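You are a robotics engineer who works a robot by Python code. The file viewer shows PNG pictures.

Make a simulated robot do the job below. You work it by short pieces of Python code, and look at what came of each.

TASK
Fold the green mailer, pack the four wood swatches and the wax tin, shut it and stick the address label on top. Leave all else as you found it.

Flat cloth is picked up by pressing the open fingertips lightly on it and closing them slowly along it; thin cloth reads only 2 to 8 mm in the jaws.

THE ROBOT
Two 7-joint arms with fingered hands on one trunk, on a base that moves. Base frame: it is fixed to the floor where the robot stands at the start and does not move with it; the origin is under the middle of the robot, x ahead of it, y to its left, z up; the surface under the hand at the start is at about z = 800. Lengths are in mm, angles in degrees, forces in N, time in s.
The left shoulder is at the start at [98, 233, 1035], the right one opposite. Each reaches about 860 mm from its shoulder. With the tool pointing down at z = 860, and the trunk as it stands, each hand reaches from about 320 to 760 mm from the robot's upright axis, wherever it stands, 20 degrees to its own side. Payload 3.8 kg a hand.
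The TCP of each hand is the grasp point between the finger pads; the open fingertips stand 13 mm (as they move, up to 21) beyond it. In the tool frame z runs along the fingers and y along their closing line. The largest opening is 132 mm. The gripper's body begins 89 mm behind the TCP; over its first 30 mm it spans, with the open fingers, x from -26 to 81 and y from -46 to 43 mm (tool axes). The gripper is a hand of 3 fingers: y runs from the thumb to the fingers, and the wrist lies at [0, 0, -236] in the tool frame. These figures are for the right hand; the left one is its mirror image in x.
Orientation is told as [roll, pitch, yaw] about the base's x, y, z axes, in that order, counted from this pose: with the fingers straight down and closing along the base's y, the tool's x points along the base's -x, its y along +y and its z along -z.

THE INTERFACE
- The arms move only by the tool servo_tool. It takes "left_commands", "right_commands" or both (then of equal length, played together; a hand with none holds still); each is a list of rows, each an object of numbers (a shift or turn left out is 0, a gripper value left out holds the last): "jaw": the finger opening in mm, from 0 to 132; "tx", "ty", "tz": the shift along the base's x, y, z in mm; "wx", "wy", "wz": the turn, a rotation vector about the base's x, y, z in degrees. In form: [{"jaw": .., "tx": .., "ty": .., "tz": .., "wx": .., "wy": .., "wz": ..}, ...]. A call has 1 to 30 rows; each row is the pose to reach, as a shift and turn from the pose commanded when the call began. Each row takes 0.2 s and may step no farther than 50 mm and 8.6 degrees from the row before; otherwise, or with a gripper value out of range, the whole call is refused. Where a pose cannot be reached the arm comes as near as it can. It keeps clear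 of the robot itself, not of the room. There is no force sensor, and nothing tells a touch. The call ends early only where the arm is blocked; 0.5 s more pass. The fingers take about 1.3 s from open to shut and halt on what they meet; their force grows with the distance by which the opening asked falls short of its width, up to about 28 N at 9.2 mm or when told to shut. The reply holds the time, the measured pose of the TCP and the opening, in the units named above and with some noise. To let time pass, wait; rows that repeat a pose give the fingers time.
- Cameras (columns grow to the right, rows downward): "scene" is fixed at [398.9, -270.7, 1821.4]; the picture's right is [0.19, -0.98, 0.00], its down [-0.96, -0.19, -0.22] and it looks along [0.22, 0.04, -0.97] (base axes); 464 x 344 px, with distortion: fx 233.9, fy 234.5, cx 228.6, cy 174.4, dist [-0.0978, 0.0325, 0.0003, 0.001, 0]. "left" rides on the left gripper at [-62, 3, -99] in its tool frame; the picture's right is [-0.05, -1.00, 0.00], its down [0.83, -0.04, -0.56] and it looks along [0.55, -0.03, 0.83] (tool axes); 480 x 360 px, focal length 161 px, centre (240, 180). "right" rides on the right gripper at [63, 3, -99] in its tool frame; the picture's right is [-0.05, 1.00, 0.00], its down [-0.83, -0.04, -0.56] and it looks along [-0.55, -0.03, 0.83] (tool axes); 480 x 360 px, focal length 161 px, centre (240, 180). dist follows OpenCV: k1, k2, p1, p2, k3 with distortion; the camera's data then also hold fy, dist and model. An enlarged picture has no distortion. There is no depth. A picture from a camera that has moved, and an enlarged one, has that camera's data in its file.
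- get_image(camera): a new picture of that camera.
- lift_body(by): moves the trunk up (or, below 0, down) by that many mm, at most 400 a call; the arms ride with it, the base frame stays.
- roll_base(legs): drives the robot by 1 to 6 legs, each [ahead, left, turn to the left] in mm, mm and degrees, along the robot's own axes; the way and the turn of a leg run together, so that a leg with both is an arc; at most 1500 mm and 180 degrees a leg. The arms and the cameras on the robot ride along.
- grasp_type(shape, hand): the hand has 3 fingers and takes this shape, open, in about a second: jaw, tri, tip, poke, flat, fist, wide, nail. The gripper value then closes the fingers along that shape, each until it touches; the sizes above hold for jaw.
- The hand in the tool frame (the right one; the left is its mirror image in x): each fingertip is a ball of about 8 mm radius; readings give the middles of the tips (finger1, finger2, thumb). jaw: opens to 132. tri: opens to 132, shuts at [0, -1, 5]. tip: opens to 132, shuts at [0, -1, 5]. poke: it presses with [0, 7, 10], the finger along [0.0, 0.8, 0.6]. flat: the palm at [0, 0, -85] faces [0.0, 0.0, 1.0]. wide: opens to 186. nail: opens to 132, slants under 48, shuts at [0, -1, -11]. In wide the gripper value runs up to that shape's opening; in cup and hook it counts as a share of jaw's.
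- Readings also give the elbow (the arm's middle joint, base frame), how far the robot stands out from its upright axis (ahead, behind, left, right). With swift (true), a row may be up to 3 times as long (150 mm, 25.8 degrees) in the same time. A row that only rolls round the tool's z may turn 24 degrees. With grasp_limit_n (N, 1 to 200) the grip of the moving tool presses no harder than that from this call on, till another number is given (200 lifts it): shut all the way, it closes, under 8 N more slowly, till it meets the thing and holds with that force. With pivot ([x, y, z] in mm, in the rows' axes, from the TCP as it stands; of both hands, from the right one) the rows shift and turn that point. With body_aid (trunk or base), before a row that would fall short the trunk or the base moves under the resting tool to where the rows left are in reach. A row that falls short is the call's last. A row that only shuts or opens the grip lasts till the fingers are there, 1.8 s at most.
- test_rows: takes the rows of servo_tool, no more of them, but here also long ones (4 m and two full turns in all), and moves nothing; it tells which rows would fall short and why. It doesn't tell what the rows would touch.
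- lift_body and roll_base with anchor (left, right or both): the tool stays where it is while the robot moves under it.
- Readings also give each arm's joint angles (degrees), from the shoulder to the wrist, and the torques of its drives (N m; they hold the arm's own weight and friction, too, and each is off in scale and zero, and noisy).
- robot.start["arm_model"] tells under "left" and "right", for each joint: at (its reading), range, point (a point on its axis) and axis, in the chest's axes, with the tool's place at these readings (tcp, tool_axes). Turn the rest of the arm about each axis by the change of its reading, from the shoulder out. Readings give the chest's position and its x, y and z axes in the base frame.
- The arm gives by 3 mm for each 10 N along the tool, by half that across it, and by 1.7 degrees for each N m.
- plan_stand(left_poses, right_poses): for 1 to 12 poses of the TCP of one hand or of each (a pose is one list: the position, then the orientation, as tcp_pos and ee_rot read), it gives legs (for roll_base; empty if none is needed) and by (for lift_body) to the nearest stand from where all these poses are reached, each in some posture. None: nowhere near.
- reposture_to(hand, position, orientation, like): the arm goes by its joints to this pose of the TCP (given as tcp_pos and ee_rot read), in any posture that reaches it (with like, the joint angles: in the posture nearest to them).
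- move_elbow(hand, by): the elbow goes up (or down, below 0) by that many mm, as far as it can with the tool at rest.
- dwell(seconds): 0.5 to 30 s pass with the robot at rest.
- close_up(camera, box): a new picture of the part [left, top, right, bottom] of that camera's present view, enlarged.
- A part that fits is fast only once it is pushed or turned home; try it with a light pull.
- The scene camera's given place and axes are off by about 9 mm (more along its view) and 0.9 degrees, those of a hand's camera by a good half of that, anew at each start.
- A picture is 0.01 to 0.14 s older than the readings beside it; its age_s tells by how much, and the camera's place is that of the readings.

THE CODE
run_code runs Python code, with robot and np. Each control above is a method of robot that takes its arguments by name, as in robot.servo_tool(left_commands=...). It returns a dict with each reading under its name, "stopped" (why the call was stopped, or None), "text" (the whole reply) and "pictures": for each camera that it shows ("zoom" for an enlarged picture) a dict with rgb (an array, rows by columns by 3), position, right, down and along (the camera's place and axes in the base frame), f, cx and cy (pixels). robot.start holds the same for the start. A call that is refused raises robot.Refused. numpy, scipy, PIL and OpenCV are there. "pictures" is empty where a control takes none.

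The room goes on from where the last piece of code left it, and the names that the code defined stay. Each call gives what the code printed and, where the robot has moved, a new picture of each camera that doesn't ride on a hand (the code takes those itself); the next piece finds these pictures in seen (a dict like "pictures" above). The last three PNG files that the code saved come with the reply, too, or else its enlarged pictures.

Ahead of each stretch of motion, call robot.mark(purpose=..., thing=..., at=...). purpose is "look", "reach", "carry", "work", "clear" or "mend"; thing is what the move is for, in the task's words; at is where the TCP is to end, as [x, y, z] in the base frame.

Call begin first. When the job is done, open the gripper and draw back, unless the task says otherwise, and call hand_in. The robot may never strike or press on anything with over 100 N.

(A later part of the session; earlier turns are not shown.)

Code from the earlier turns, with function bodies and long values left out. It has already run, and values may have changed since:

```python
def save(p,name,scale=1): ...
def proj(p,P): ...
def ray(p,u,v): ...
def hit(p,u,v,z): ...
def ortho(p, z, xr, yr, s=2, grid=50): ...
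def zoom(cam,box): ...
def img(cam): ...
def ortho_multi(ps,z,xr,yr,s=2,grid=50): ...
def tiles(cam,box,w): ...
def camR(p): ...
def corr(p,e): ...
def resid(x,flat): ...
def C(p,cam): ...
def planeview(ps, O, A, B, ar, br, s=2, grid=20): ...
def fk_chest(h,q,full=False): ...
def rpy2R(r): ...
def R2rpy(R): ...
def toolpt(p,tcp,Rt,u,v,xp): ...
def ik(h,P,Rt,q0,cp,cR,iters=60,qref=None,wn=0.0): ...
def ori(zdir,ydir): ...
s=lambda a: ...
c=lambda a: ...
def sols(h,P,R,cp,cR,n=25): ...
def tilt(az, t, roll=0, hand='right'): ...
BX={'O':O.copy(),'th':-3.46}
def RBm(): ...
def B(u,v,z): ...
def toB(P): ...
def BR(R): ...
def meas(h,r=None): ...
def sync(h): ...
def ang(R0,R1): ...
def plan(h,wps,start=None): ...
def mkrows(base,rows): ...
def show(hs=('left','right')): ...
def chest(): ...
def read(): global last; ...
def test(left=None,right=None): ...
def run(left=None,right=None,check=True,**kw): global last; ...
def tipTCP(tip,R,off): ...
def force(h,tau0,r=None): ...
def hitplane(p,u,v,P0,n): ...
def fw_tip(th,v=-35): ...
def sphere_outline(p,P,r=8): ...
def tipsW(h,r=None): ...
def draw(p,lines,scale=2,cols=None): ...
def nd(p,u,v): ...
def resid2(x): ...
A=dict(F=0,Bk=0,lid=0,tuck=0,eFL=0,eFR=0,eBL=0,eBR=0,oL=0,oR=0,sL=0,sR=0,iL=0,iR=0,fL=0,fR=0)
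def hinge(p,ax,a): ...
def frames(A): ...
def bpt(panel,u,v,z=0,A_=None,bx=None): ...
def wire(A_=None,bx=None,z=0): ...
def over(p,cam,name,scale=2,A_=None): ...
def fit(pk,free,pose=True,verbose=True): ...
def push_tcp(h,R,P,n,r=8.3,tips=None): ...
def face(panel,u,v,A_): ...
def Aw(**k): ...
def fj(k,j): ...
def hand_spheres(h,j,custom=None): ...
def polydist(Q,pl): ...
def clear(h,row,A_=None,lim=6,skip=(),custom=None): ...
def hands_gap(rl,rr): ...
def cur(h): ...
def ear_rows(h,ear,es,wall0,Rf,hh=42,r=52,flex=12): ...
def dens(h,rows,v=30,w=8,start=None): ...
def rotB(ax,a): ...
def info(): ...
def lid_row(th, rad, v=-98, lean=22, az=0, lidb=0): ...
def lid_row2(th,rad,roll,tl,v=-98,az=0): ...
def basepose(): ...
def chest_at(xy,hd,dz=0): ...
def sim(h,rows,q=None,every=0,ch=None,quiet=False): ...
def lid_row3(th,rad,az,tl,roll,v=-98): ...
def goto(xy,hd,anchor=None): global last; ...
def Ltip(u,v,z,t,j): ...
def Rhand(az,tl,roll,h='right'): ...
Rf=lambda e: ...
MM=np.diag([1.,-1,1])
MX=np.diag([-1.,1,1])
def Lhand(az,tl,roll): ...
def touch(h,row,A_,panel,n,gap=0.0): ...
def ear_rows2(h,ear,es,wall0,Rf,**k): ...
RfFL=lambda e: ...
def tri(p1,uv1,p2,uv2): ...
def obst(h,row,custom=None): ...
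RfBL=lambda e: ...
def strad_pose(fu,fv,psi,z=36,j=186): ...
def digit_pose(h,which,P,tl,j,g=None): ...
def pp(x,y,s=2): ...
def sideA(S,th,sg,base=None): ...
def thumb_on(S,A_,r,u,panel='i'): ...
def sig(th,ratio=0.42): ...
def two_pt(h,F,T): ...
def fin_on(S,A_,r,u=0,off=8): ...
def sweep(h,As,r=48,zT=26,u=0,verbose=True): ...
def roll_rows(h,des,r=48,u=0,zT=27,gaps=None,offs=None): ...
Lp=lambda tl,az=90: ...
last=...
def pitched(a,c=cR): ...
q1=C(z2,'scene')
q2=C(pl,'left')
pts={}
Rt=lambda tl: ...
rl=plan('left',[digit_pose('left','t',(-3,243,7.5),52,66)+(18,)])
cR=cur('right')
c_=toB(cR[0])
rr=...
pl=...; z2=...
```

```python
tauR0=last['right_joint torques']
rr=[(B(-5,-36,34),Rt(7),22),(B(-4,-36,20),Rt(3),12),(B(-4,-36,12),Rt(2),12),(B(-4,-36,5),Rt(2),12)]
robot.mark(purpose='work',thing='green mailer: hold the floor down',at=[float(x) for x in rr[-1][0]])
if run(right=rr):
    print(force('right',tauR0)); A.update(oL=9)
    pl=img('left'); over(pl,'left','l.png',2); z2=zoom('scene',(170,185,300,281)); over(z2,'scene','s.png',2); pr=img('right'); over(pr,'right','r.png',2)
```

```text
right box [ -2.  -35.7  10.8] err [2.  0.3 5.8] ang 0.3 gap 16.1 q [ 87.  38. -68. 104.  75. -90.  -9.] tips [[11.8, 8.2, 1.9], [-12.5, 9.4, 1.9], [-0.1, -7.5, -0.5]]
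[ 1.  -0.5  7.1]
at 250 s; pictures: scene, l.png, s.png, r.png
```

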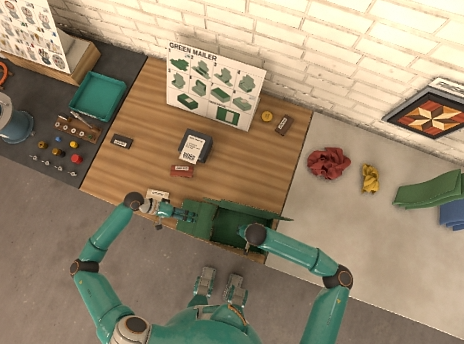

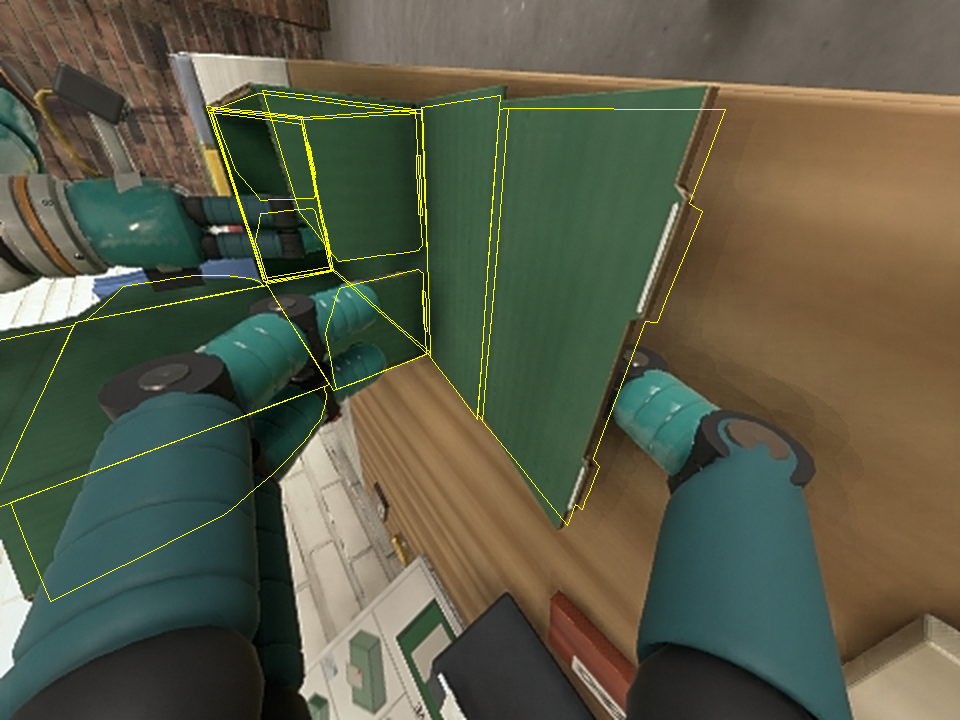

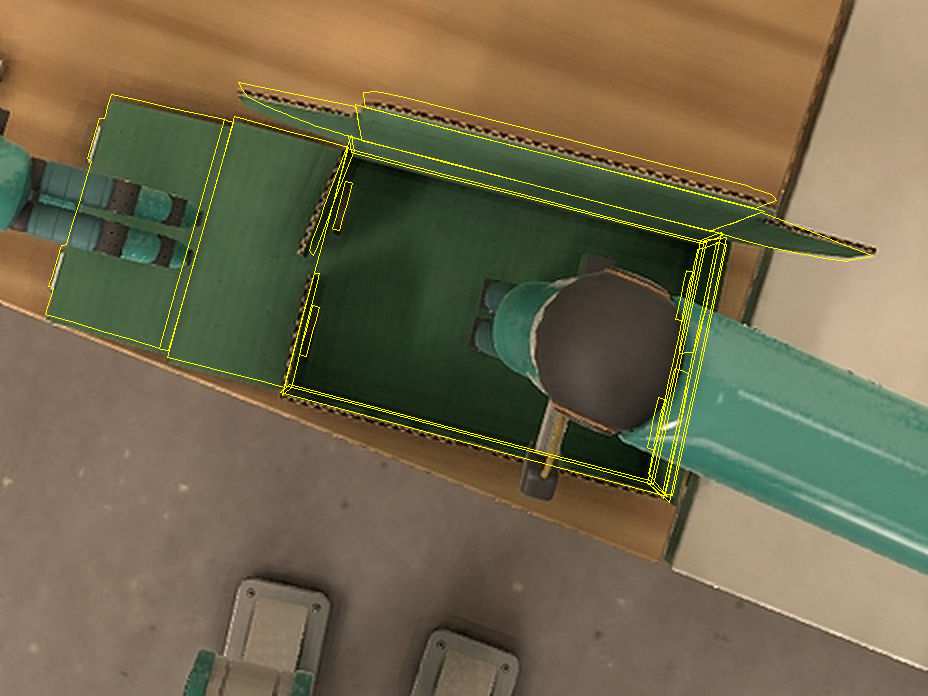

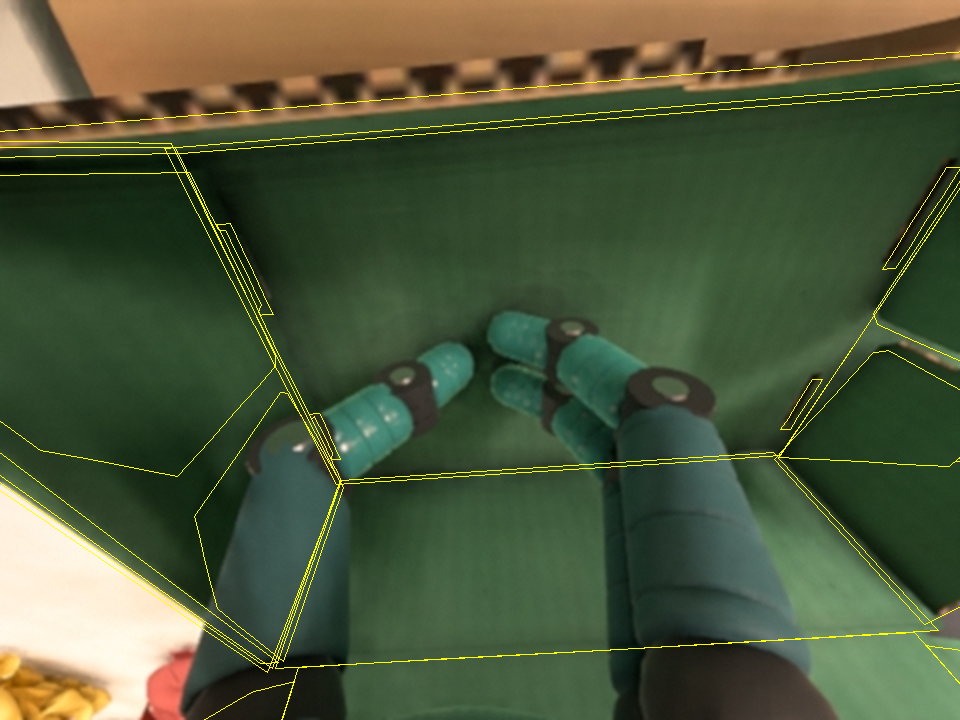

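```python
pk=[(pl,'left','iL',-68.2,266,713,87,2),(pl,'left','oL',-75,189,506,88,2),(pl,'left','oL',-75,115.4,422,108,2),(pl,'left','iL',68.2,266,562,527,2),
(z2,'scene','iL',68.2,266,111,101,2),(z2,'scene','iL',-68.2,266,47,320,2),(z2,'scene','F',-146.5,112.5,283,395,2),(z2,'scene','fL',262,168,239,93,2),(z2,'scene','fR',262,-168,875,251,2),(z2,'scene','F',-146.5,-112.5,664,497,2),(pr,'right','base',24,109.2,818,378,2),(pr,'right','base',-24,109.2,890,268,2)]
fit(pk,['oL','F','Bk']); print(BX,A); print(toB(tipsW('left')).round(1))
up=[]
for th,sg,tl,j in ((18,1,52,66),(30,2,54,66),(42,3,58,66),(54,4,63,66),(66,5,69,68),(77,6,76,70),(87,6,84,72)):
    A_=sideA('L',th,sg); P_,n_=face('iL',0,195+44,A_); row=digit_pose('left','t',toB(P_-n_*9),tl,j); up.append(row); print(th,toB(row[0]).round(0),clear('left',row,A_,4),hands_gap(row,cur('right')),obst('left',row))
A_=sideA('L',89,4)
for T,tl,j in (((0,124.5,92),89,74),((0,126.5,68),90,76),((0,126.5,46),88,80),((0,126.5,30),85,86)):
    row=digit_pose('left','t',T,tl,j); up.append(row); print(T,toB(row[0]+row[1]@np.array([0,*fj('f',j)[2]])).round(1),clear('left',row,A_,10),obst('left',row))
rl=dens('left',up,v=22); sim('left',rl,every=3); print(test(left=rl))
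```

```text
shift [ 0.4 -0.6  0.7] {'oL': np.float64(10.5), 'F': np.float64(90.1), 'Bk': np.float64(88.0)} res [0.5 3.3 1.3 1.3 1.8 0.4 1.2 2.9 2.2 3.4 0.1 0.7]
{'O': array([ 382.54122264, -327.67823384,  803.1       ]), 'th': np.float64(-2.1317520521307447)} {'F': np.float64(90.09366520203405), 'Bk': np.float64(87.9871705546909), 'lid': 0.5, 'tuck': 0, 'eFL': 89, 'eFR': 89, 'eBL': 84, 'eBR': 89, 'oL': np.float64(10.522533984757859), 'oR': 90, 'sL': 0, 'sR': 90, 'iL': 0, 'iR': 90, 'fL': 0, 'fR': 4}
[[-13.5 191.5  70. ]
 [ 10.9 191.4  70.5]
 [ -0.5 242.5   6. ]]
18 [ -0. 213.  64.] {'iL': ('th_2', -1.8)} ('f1tip', 'f1_1', 167) {}
30 [  0. 205.  91.] {'iL': ('thtip', 1.0)} ('f1tip', 'palm', 162) {}
42 [ -0. 192. 115.] {'iL': ('thtip', 1.0)} ('f1tip', 'palm', 153) {}
54 [ -0. 176. 136.] {'iL': ('thtip', 1.0)} ('f1tip', 'palm', 142) {}
66 [  0. 156. 153.] {'iL': ('thtip', 1.0)} ('f1tip', 'wrist', 131) {}
77 [  0. 137. 164.] {'iL': ('thtip', 1.0)} ('f1tip', 'wrist', 113) {}
87 [ -0. 121. 168.] {'iL': ('thtip', 1.0)} ('f1tip', 'wrist', 102) {}
(0, 124.5, 92) [ -0.  121.4 182.6] {'sL': ('thtip', 6.6), 'iL': ('thtip', 0.4)} {}
(0, 126.5, 68) [ -0.  125.  160.6] {'eBL': ('thtip', 6.4), 'oL': ('thtip', 0.5), 'sL': ('thtip', 1.3), 'iL': ('thtip', 5.0)} {}
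(0, 126.5, 46) [  0.  121.6 142.5] {'eBL': ('thtip', -0.0), 'eFL': ('thtip', 4.1), 'oL': ('thtip', 0.9), 'iL': ('f1tip', 3.7)} {}
(0, 126.5, 30) [ -0.  116.1 132.2] {'eBL': ('thtip', -0.4), 'eFL': ('thtip', 4.1), 'oL': ('thtip', 1.2), 'iL': ('f1tip', -3.1)} {}
0 [ 30.  63.  -9. 104. 111. -74. -67.] 0.0 40
3 [ 32.  64.  -7. 107. 113. -75. -62.] 0.0 37
6 [ 33.  61.  -4. 108. 116. -75. -60.] 0.0 36
9 [ 33.  55.  -1. 109. 118. -74. -58.] 0.0 35
12 [ 30.  40.   2. 105. 121. -74. -66.] 0.0 39
15 [ 28.  34.   4.  99. 120. -79. -73.] 0.0 36
left n 18 worst err, margin [ 0.  34.9] end q [ 27.  34.   2.  98. 116. -79. -74.]
True
at 250 s; pictures: scene
```

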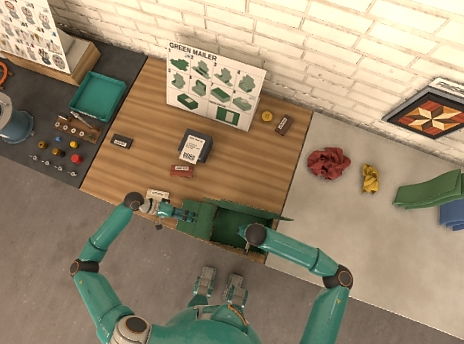

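```python
cR=cur('right'); rr=[(cR[0]+[0,0,-2],cR[1],cR[2])]
robot.mark(purpose='work',thing='green mailer: fold the left outer side wall up',at=[float(x) for x in rl[-1][0]])
if run(left=rl,right=rr):
    A.update(sideA('L',89,5)); A.update(eBL=89)
    pl=img('left'); over(pl,'left','l.png',2); z2=zoom('scene',(170,185,300,281)); over(z2,'scene','s.png',2); pr=img('right'); over(pr,'right','r.png',2)
```

```text
left box [ -2.  127.4  84.4] err [-2.   1.9  2.3] ang 0.3 gap 93.7 q [ 28.  43.  -7.  98. 125. -71. -79.] tips [[-12.7, 60.2, 4.3], [12.0, 59.1, 3.5], [-0.1, -53.3, 4.1]]
right box [ -1.9 -31.9  14.5] err [ 3.   3.4 11.5] ang 0.6 gap 11.8 q [ 87.  38. -67. 104.  75. -90.  -9.] tips [[11.8, 13.9, 5.5], [-11.5, 14.4, 4.6], [-0.1, -13.9, 4.0]]
at 254 s; pictures: scene, l.png, s.png, r.png
```

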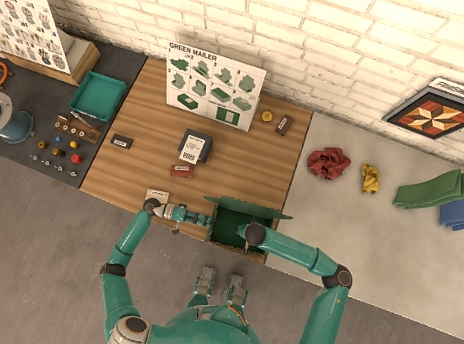

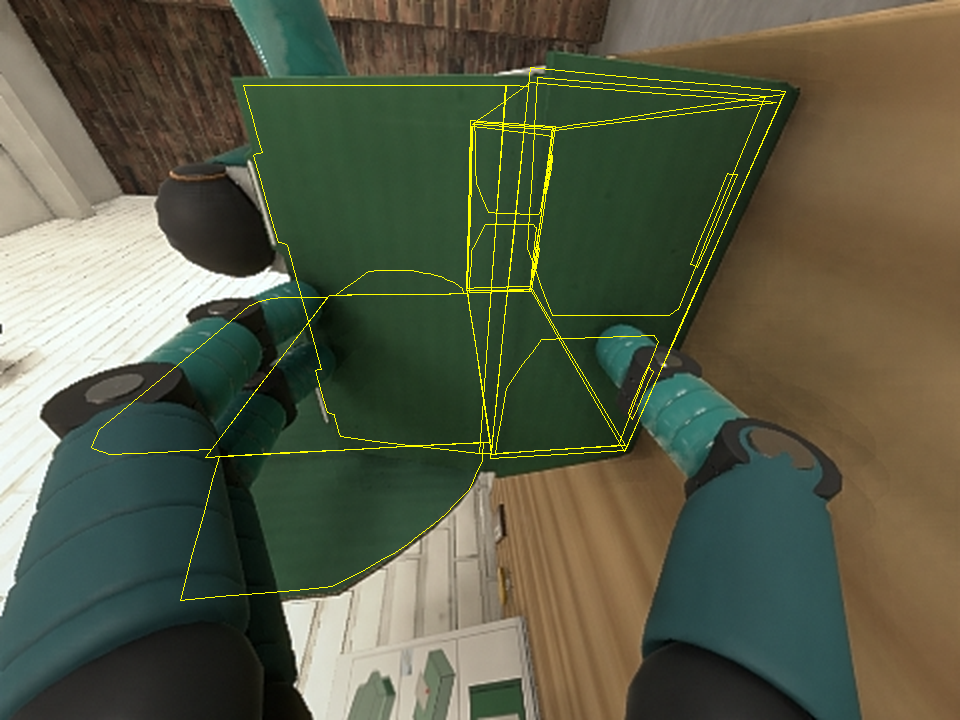

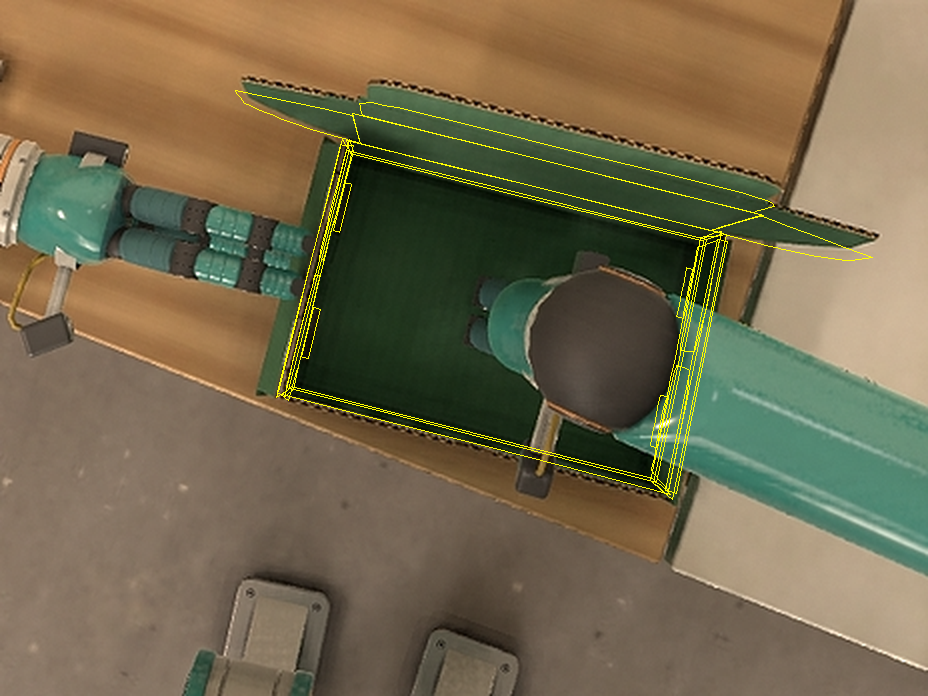

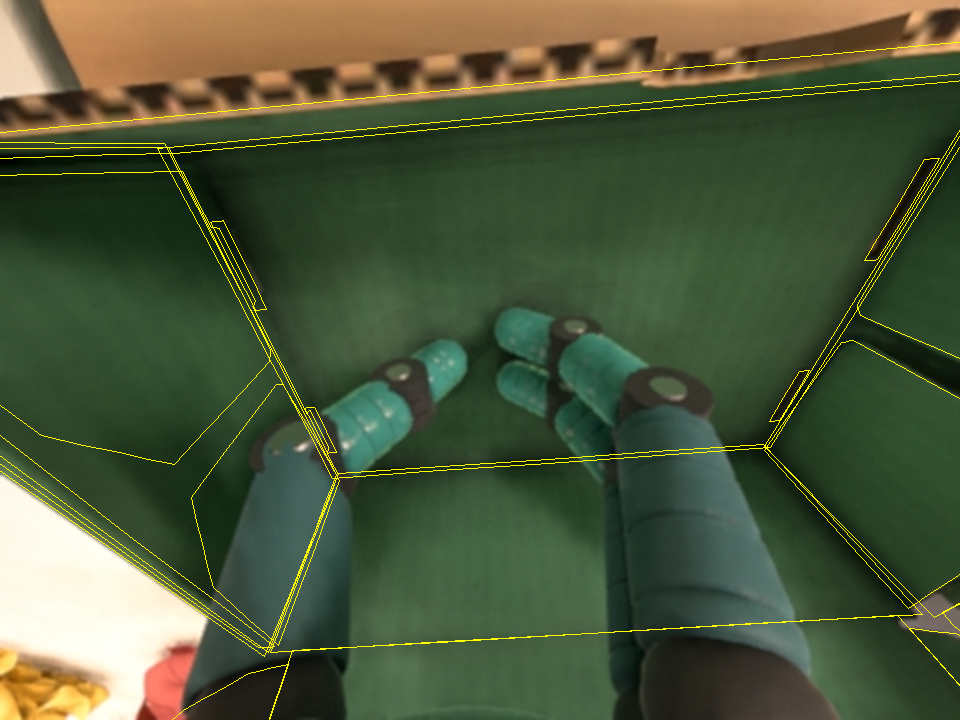

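```python
A.update(Bk=85.5); BX['O']=B(0,-0.5,0)
def roll_rows(h,des,rs,zTs,u=0):
    S='R' if h=='right' else 'L'; g=-1 if S=='R' else 1; out=[]
    for de,r,z_ in zip(des,rs,zTs):
        A_=sideA(S,90,de/2); gap=np.interp(de,[0,70,100,180],[3,2.5,0.5,0]); off=np.interp(de,[0,60,110,180],[10.5,10,8,8])
        row,tl=two_pt(h,fin_on(S,A_,r,u,off),np.array([u,g*(124.8+gap),z_])); out.append(row)
        print(de,toB(row[0]).round(0),'tilt',round(tl),'jaw',round(row[2]),clear(h,row,A_,2),hands_gap(row,cur('right')))
    return out
rl=roll_rows('left',(14,24,35,46,58,70,82,94),(48,46,46,46,47,48,49,50),(27,25,24,23,22,21,20,20))
rl=dens('left',rl,v=12,w=7); sim('left',rl,every=3)
robot.mark(purpose='work',thing='green mailer: roll the left inner wall over',at=[float(x) for x in rl[-1][0]])
if run(left=rl):
    A.update(sideA('L',90,45)); print(toB(tipsW('left')).round(1))
    pl=img('left'); over(pl,'left','l.png',2); z2=zoom('scene',(190,195,280,262)); over(z2,'scene','s.png',2); pr=img('right'); over(pr,'right','r.png',2)
```

```text
14 [  0. 125.  78.] tilt 83 jaw 85 {} ('f1tip', 'palm', 100)
24 [ -0. 121.  76.] tilt 79 jaw 85 {} ('f1tip', 'palm', 91)
35 [ -0. 116.  75.] tilt 73 jaw 86 {} ('f1tip', 'palm', 82)
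46 [ -0. 111.  73.] tilt 68 jaw 86 {} ('f1tip', 'palm', 73)
58 [ -0. 107.  70.] tilt 62 jaw 86 {} ('f1tip', 'palm', 64)
70 [ -0. 102.  65.] tilt 56 jaw 84 {'iL': ('f2tip', 1.6)} ('f1tip', 'palm', 57)
82 [-0. 98. 60.] tilt 51 jaw 80 {'oL': ('thtip', 1.7), 'iL': ('f2tip', 1.1)} ('f1tip', 'f1_1', 51)
94 [ 0. 96. 55.] tilt 45 jaw 74 {'oL': ('thtip', 0.9), 'iL': ('f1tip', 0.6)} ('f1tip', 'f1_1', 44)
0 [ 28.  39.  -4.  98. 119. -74. -76.] 0.0 41
3 [ 32.  45.  -8. 106. 107. -71. -63.] 0.0 38
6 [ 41.  52. -19. 113.  94. -71. -46.] 0.0 31
left n 8 worst err, margin [ 0. 30.] end q [ 45.  53. -23. 114.  90. -73. -41.]
left box [-0.8 98.2 55.2] err [-0.8  2.7  0.3] ang 0.2 gap 76.4 q [ 47.  58. -27. 114.  93. -68. -41.] tips [[-10.9, 53.1, 5.4], [12.3, 52.9, 6.2], [0.5, -37.8, 4.2]]
[[-11.8  56.8  88.8]
 [ 11.4  56.4  88.2]
 [ -0.2 122.   25.5]]
at 256 s; pictures: scene, l.png, s.png, r.png
```

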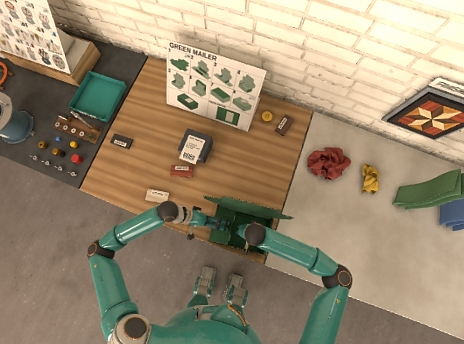

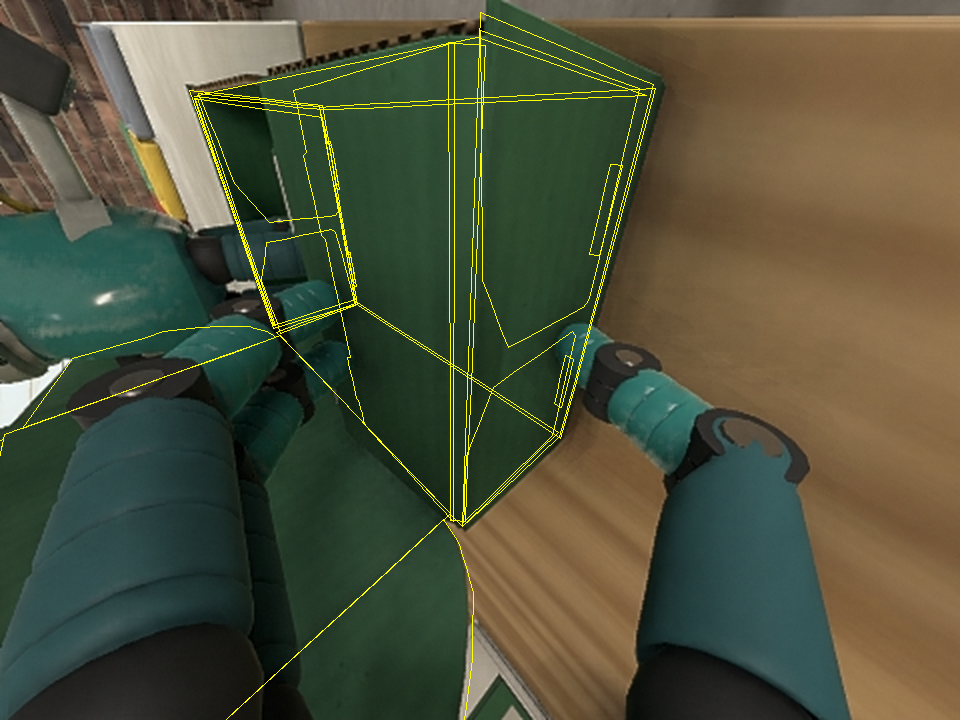

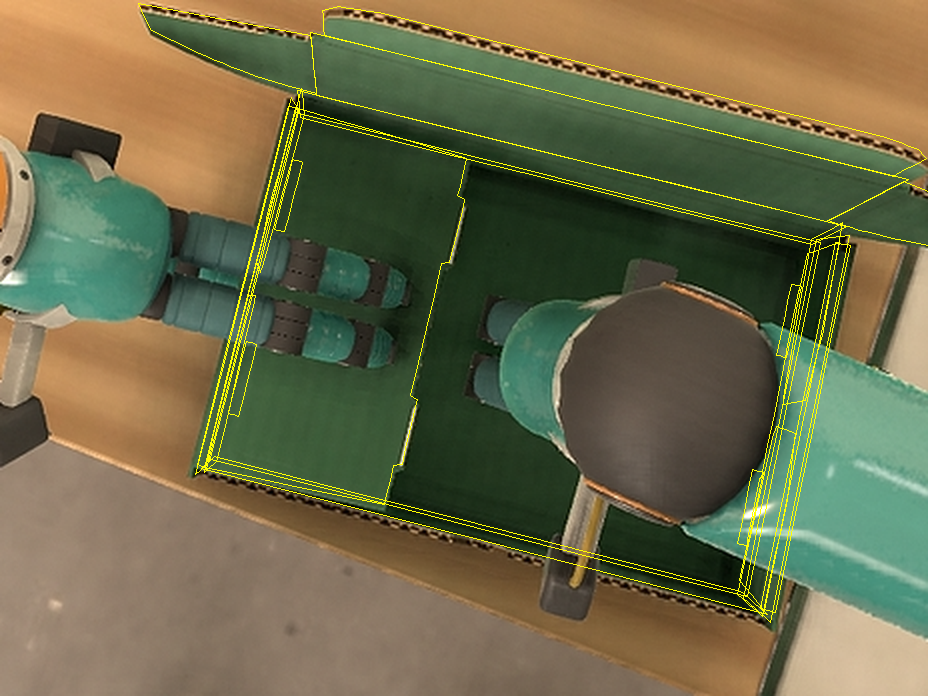

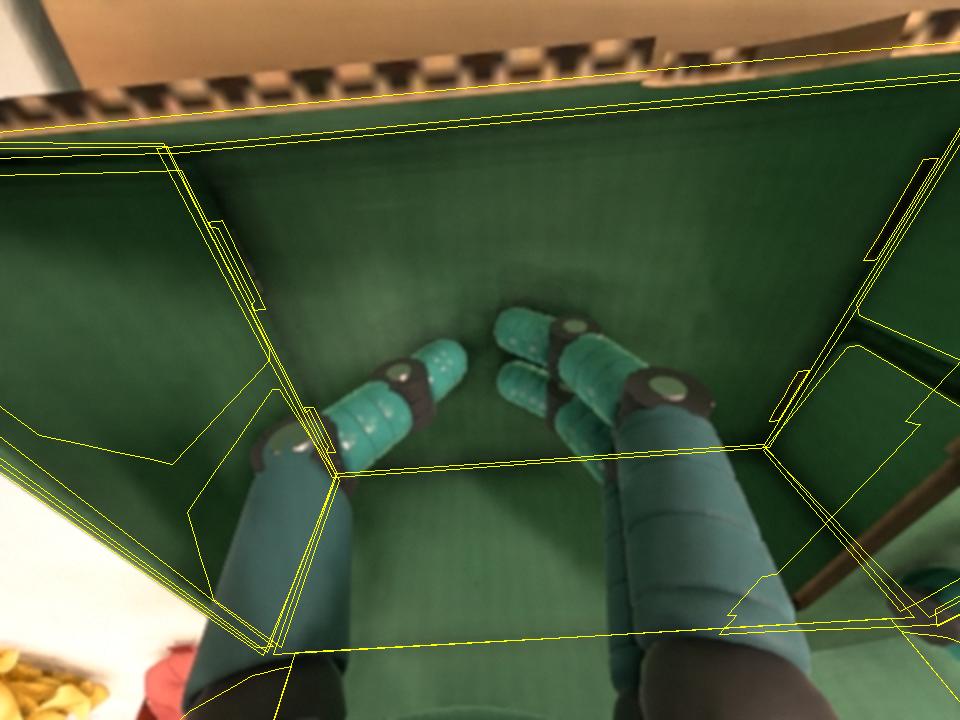

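```python
rl=roll_rows('left',(105,116,127,138,148,158),(51,52,52,53,53,53),(20,20,20,19,19,19))
Lt=lambda tl: BR(MM@tilt(90,tl,0)@MX)
rl+=[(B(0,106,25),Lt(6),14),(B(0,109,24),Lt(5),0),(B(0,111,24),Lt(6),0),(B(0,112,24),Lt(7),0)]; rl+=[rl[-1]]*3
rl=dens('left',rl,v=12,w=7); sim('left',rl,every=3); print(hands_gap(rl[-1],cur('right')))
robot.mark(purpose='work',thing='green mailer: roll the left inner wall over and press it against the ears',at=[float(x) for x in rl[-1][0]])
if run(left=rl):
    A.update(sideA('L',90,90)); print(toB(tipsW('left')).round(1))
    pl=img('left'); save(pl,'l.png',2); zr=zoom('right',(370,60,480,240)); save(zr,'r.png',2); z2=zoom('scene',(200,200,260,245)); save(z2,'s.png',2)
```

```text
105 [-0. 94. 50.] tilt 39 jaw 68 {'oL': ('thtip', 0.5), 'iL': ('f1tip', 0.2)} ('f1tip', 'f1_1', 40)
116 [ 0. 94. 44.] tilt 33 jaw 61 {'oL': ('thtip', 0.4), 'iL': ('f1tip', -0.0)} ('f1tip', 'f1_1', 38)
127 [-0. 95. 40.] tilt 28 jaw 53 {'oL': ('thtip', 0.3), 'iL': ('f1tip', -0.0)} ('f1_3', 'f1_1', 40)
138 [ 0. 97. 34.] tilt 22 jaw 45 {'oL': ('thtip', 0.3), 'iL': ('f1tip', 0.0)} ('f1_2', 'f1_1', 41)
148 [ -0. 100.  31.] tilt 18 jaw 37 {'oL': ('thtip', 0.2), 'iL': ('f1tip', 0.0)} ('f1_2', 'f1_1', 43)
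158 [ -0. 103.  28.] tilt 13 jaw 29 {'oL': ('thtip', 0.1), 'iL': ('f1tip', -0.0)} ('f1_2', 'f1_1', 48)
0 [ 53.  59. -33. 115.  90. -69. -36.] 0.0 29
3 [ 66.  58. -46. 116.  81. -78. -23.] 0.0 28
6 [ 79.  54. -60. 114.  78. -87. -14.] 0.0 28
9 [ 83.  58. -65. 114.  81. -82. -15.] 0.0 30
12 [ 86.  59. -69. 114.  82. -79. -14.] 0.0 30
left n 13 worst err, margin [ 0.  27.8] end q [ 86.  59. -69. 114.  82. -79. -14.]
('f1_1', 'f1_1', 60)
left box [ -1.1 111.7  25.5] err [-1.1 -0.3  1.5] ang 0.2 gap 34.2 q [ 70.  51. -49. 114.  74. -95. -17.] tips [[-11.1, 33.1, 5.1], [12.1, 33.6, 5.0], [-0.1, -12.0, 2.9]]
[[-12.3  78.3  24.4]
 [ 10.9  77.7  24.6]
 [ -1.1 123.3  21.2]]
at 260 s; pictures: scene, l.png, r.png, s.png
```

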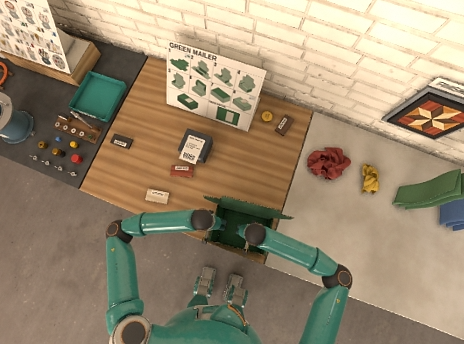

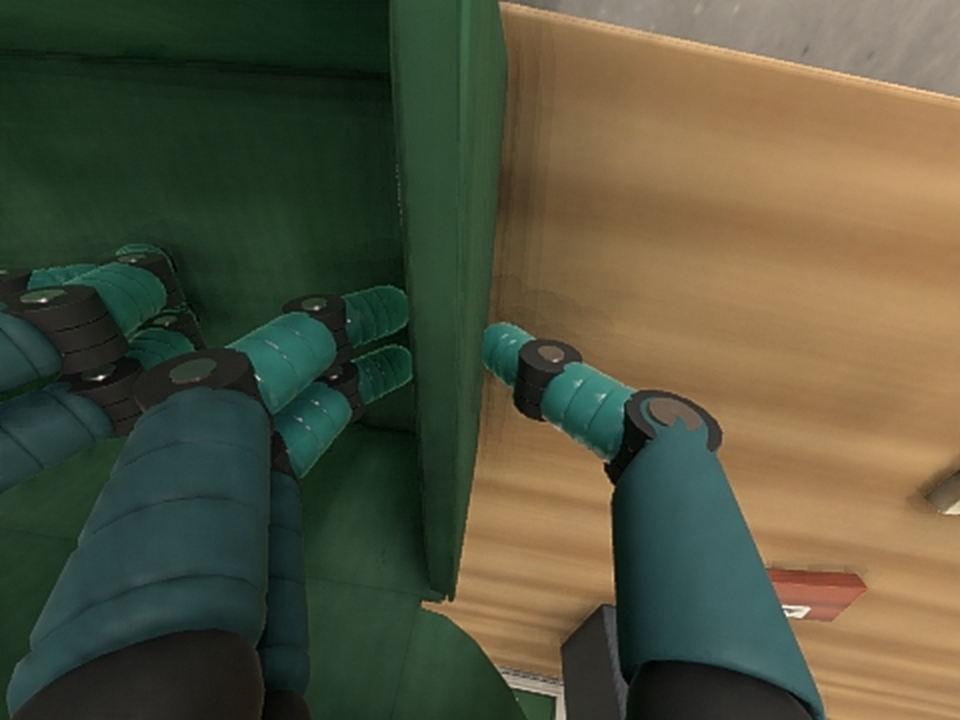

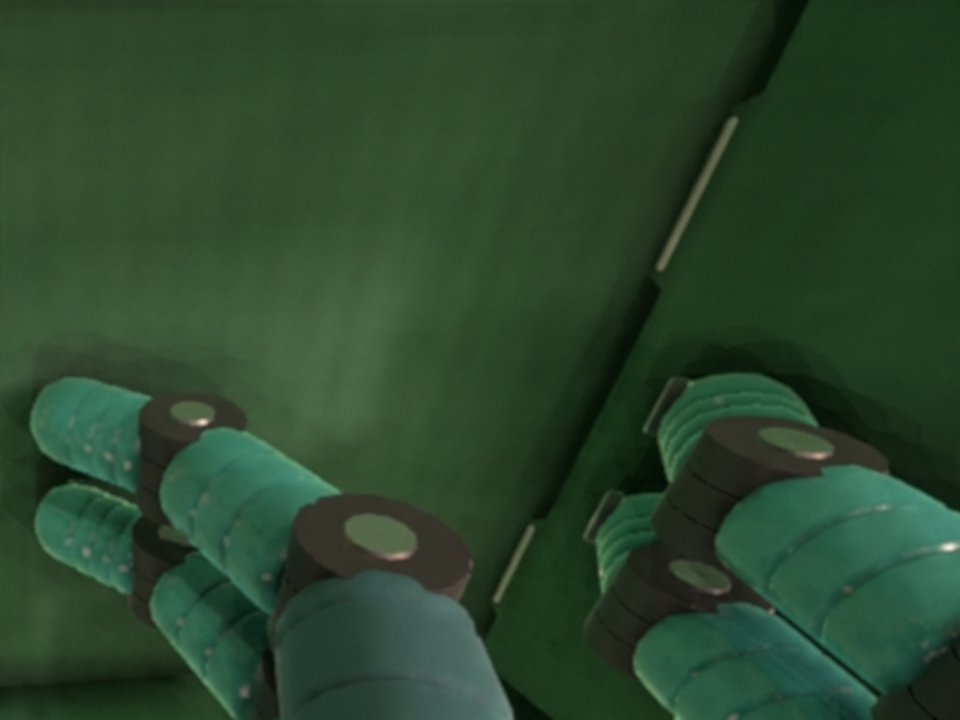

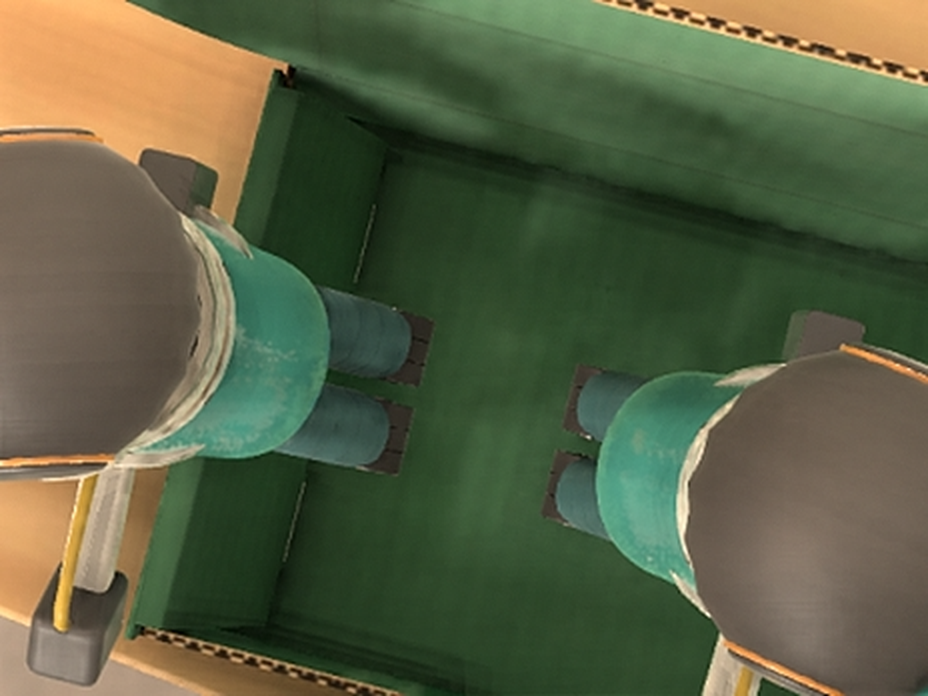

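```python
robot.mark(purpose='work',thing='green mailer: press the left inner wall out against the ears',at=[float(x) for x in B(0,111,22)])
rl=[(B(0,107,24),Lt(7),38),(B(0,103,22),Lt(5),40),(B(0,103,21),Lt(4),40)]
if run(left=rl):
    rl=[(B(0,104,21),Lt(4),0),(B(0,106,21.5),Lt(4.5),0),(B(0,108.5,22),Lt(5),0),(B(0,110.5,22),Lt(6),0)]; rl+=[rl[-1]]*3
    run(left=rl,grasp_limit_n=200); print(toB(tipsW('left')).round(1))
pl=img('left'); save(pl,'l.png',2); zr=zoom('right',(370,60,480,240)); save(zr,'r.png',2); z2=zoom('scene',(200,200,260,245)); save(z2,'s.png',2)
```

```text
left box [  0.2 104.6  22.5] err [0.2 1.6 1.5] ang 0.2 gap 40.8 q [ 73.  48. -51. 113.  72. -98. -15.] tips [[-12.0, 35.8, 4.0], [12.0, 36.6, 4.3], [0.7, -17.8, 2.5]]
left box [ -0.8 115.3  21.1] err [-0.8  4.8 -0.9] ang 0.5 gap 14.0 q [ 71.  50. -49. 114.  73. -96. -17.] tips [[-12.4, 16.3, 3.0], [12.8, 16.6, 3.1], [-0.4, -5.4, 1.8]]
[[-13.2  98.8  19.7]
 [ 12.   98.6  19.6]
 [ -1.2 120.5  18.8]]
at 263 s; pictures: scene, l.png, r.png, s.png
```

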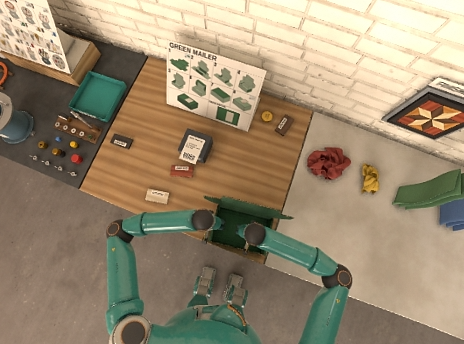

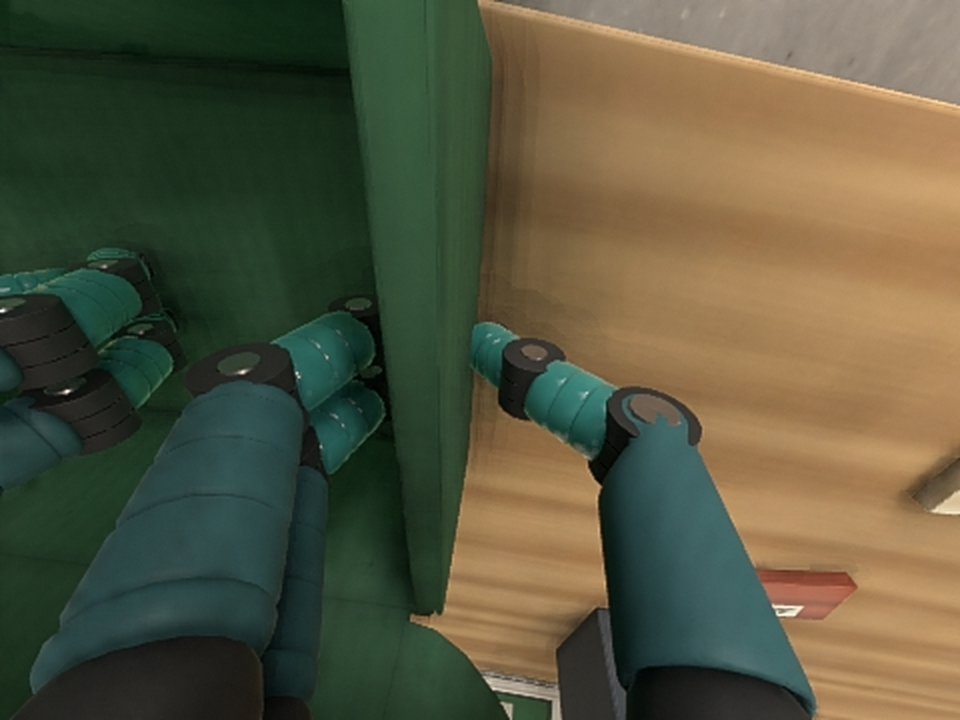

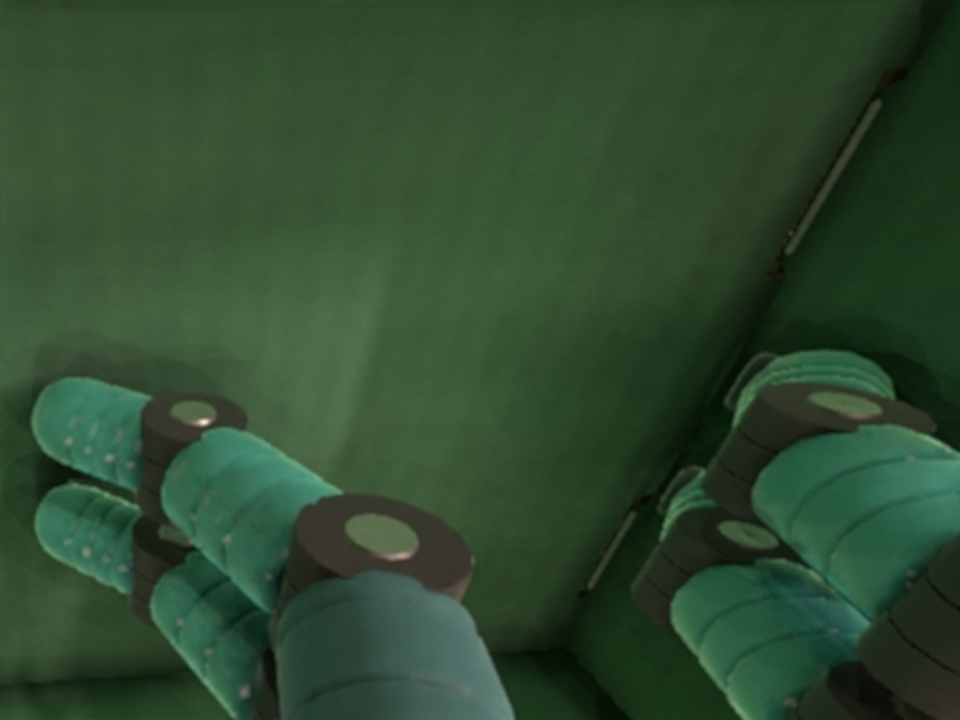

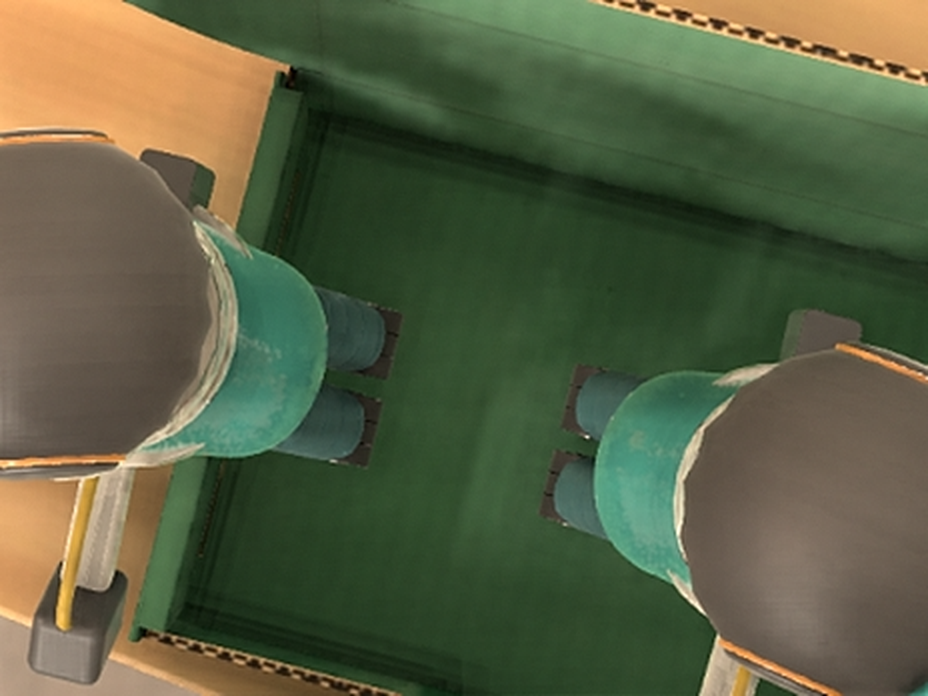

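```python
robot.mark(purpose='work',thing='green mailer: press the left inner wall down till the tabs click',at=[float(x) for x in B(0,114,11)])
rl=[(B(0,113,20.5),Lt(3),0),(B(0,114,18.5),Lt(0),0),(B(0,114,16),Lt(-3),0),(B(0,114,13.5),Lt(-6),0),(B(0,114,11),Lt(-8),0)]; rl+=[rl[-1]]
print(hands_gap(rl[-1],meas('right')+(12,)))
run(left=rl); print(toB(tipsW('left')).round(1))
pl=img('left'); save(pl,'l.png',2); zr=zoom('right',(420,70,480,140)); save(zr,'r.png',2); zr2=zoom('right',(90,95,150,165)); save(zr2,'r2.png',2)
```

```text
('wrist', 'wrist', 23)
left box [ -0.3 115.8  20.1] err [-0.3  1.8  9.1] ang 0.5 gap 14.9 q [  81.   46.  -62.  110.   73. -102.  -11.] tips [[-12.3, 15.1, 2.0], [11.8, 14.9, 2.1], [-0.4, -5.4, 1.8]]
[[-12.7 101.2  16.1]
 [ 11.4 101.3  16.1]
 [ -0.7 121.4  19. ]]
at 264 s; pictures: scene, l.png, r.png, r2.png
```

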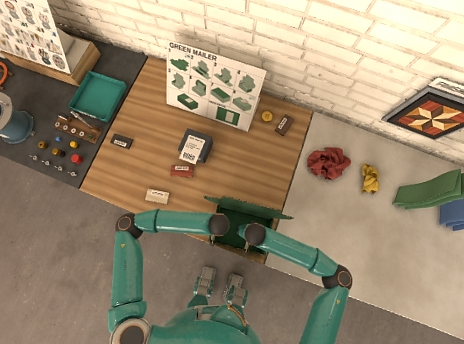

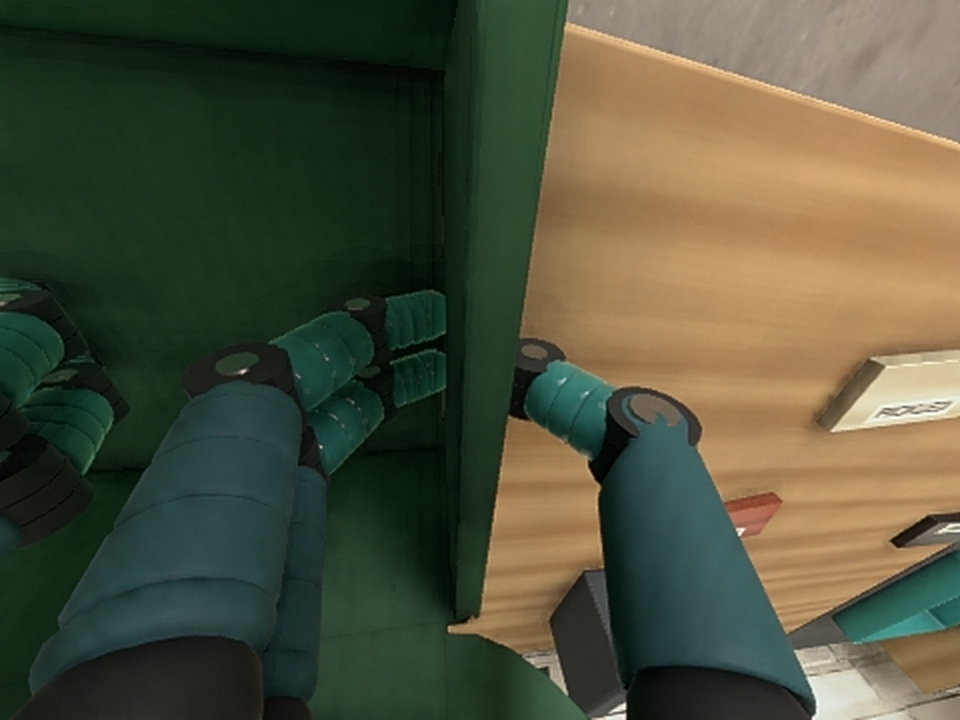

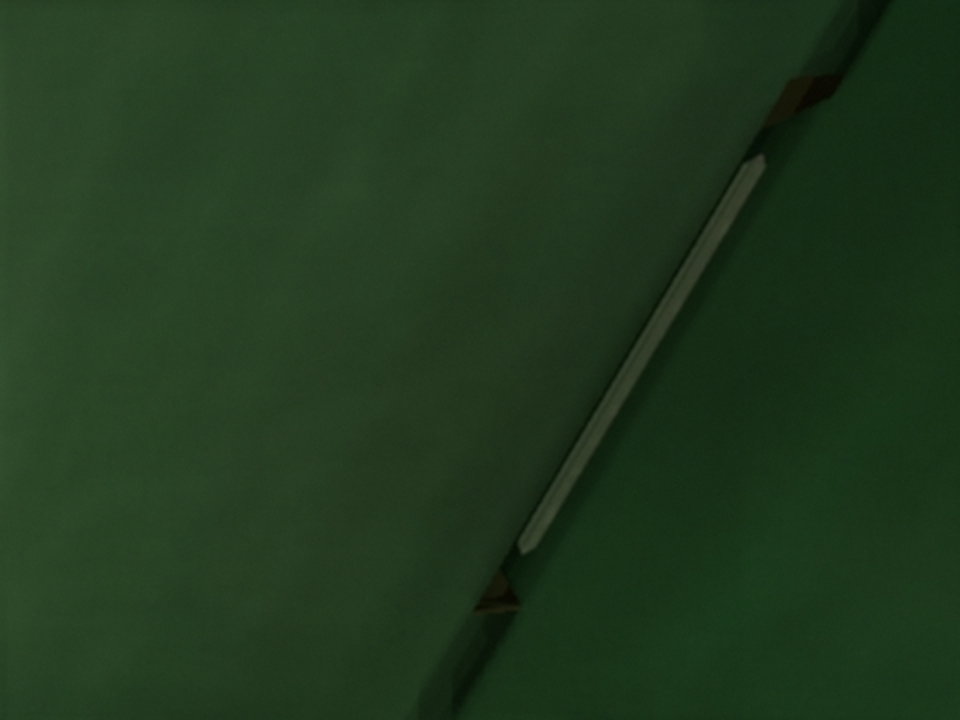

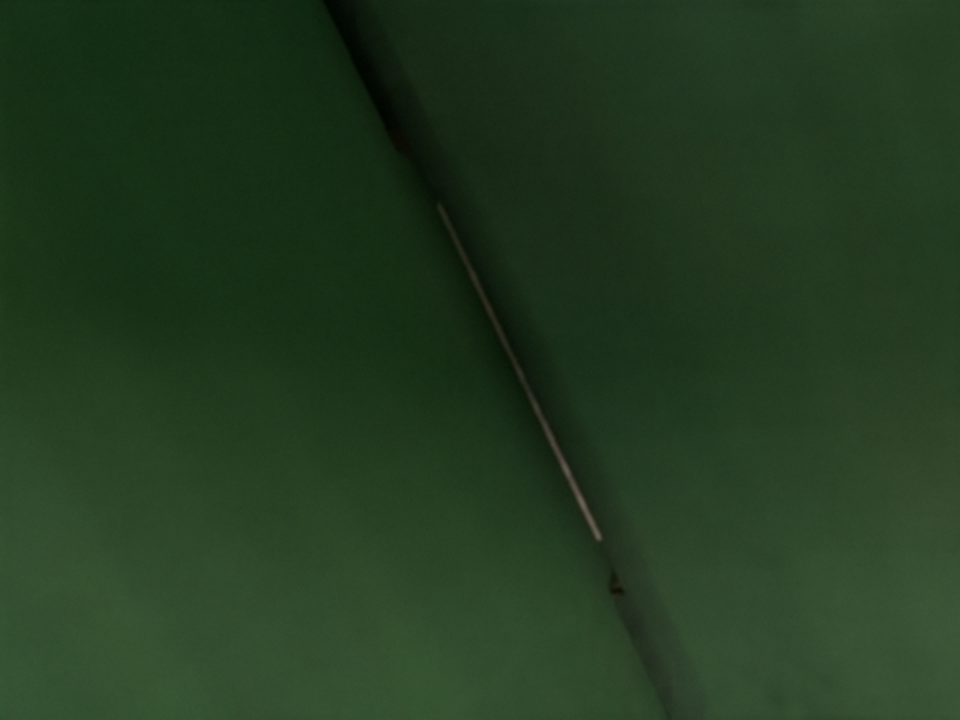

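```python
robot.mark(purpose='clear',thing='green mailer: let go of the left side wall',at=[float(x) for x in B(0,113,95)])
rl=[(B(0,114.5,18),Lt(-7),0),(B(0,113.5,20),Lt(-5),24),(B(0,112.5,26),Lt(-2),36),(B(0,112.5,55),Lt(2),40),(B(0,116,96),Lt(6),40)]
run(left=rl)
pl=img('left'); over(pl,'left','l.png',2); zr=zoom('right',(420,70,480,140)); save(zr,'r.png',2); z2=zoom('scene',(200,195,290,262)); save(z2,'s.png',2)
```

```text
left box [ -3.3 116.1  95.7] err [-3.3  0.1 -0.3] ang 0.4 gap 40.2 q [ 80.  56. -49. 116.  85. -97. -14.] tips [[-12.2, 28.2, 6.7], [12.0, 28.1, 5.5], [-0.1, -28.7, 4.3]]
at 266 s; pictures: scene, l.png, r.png, s.png
```

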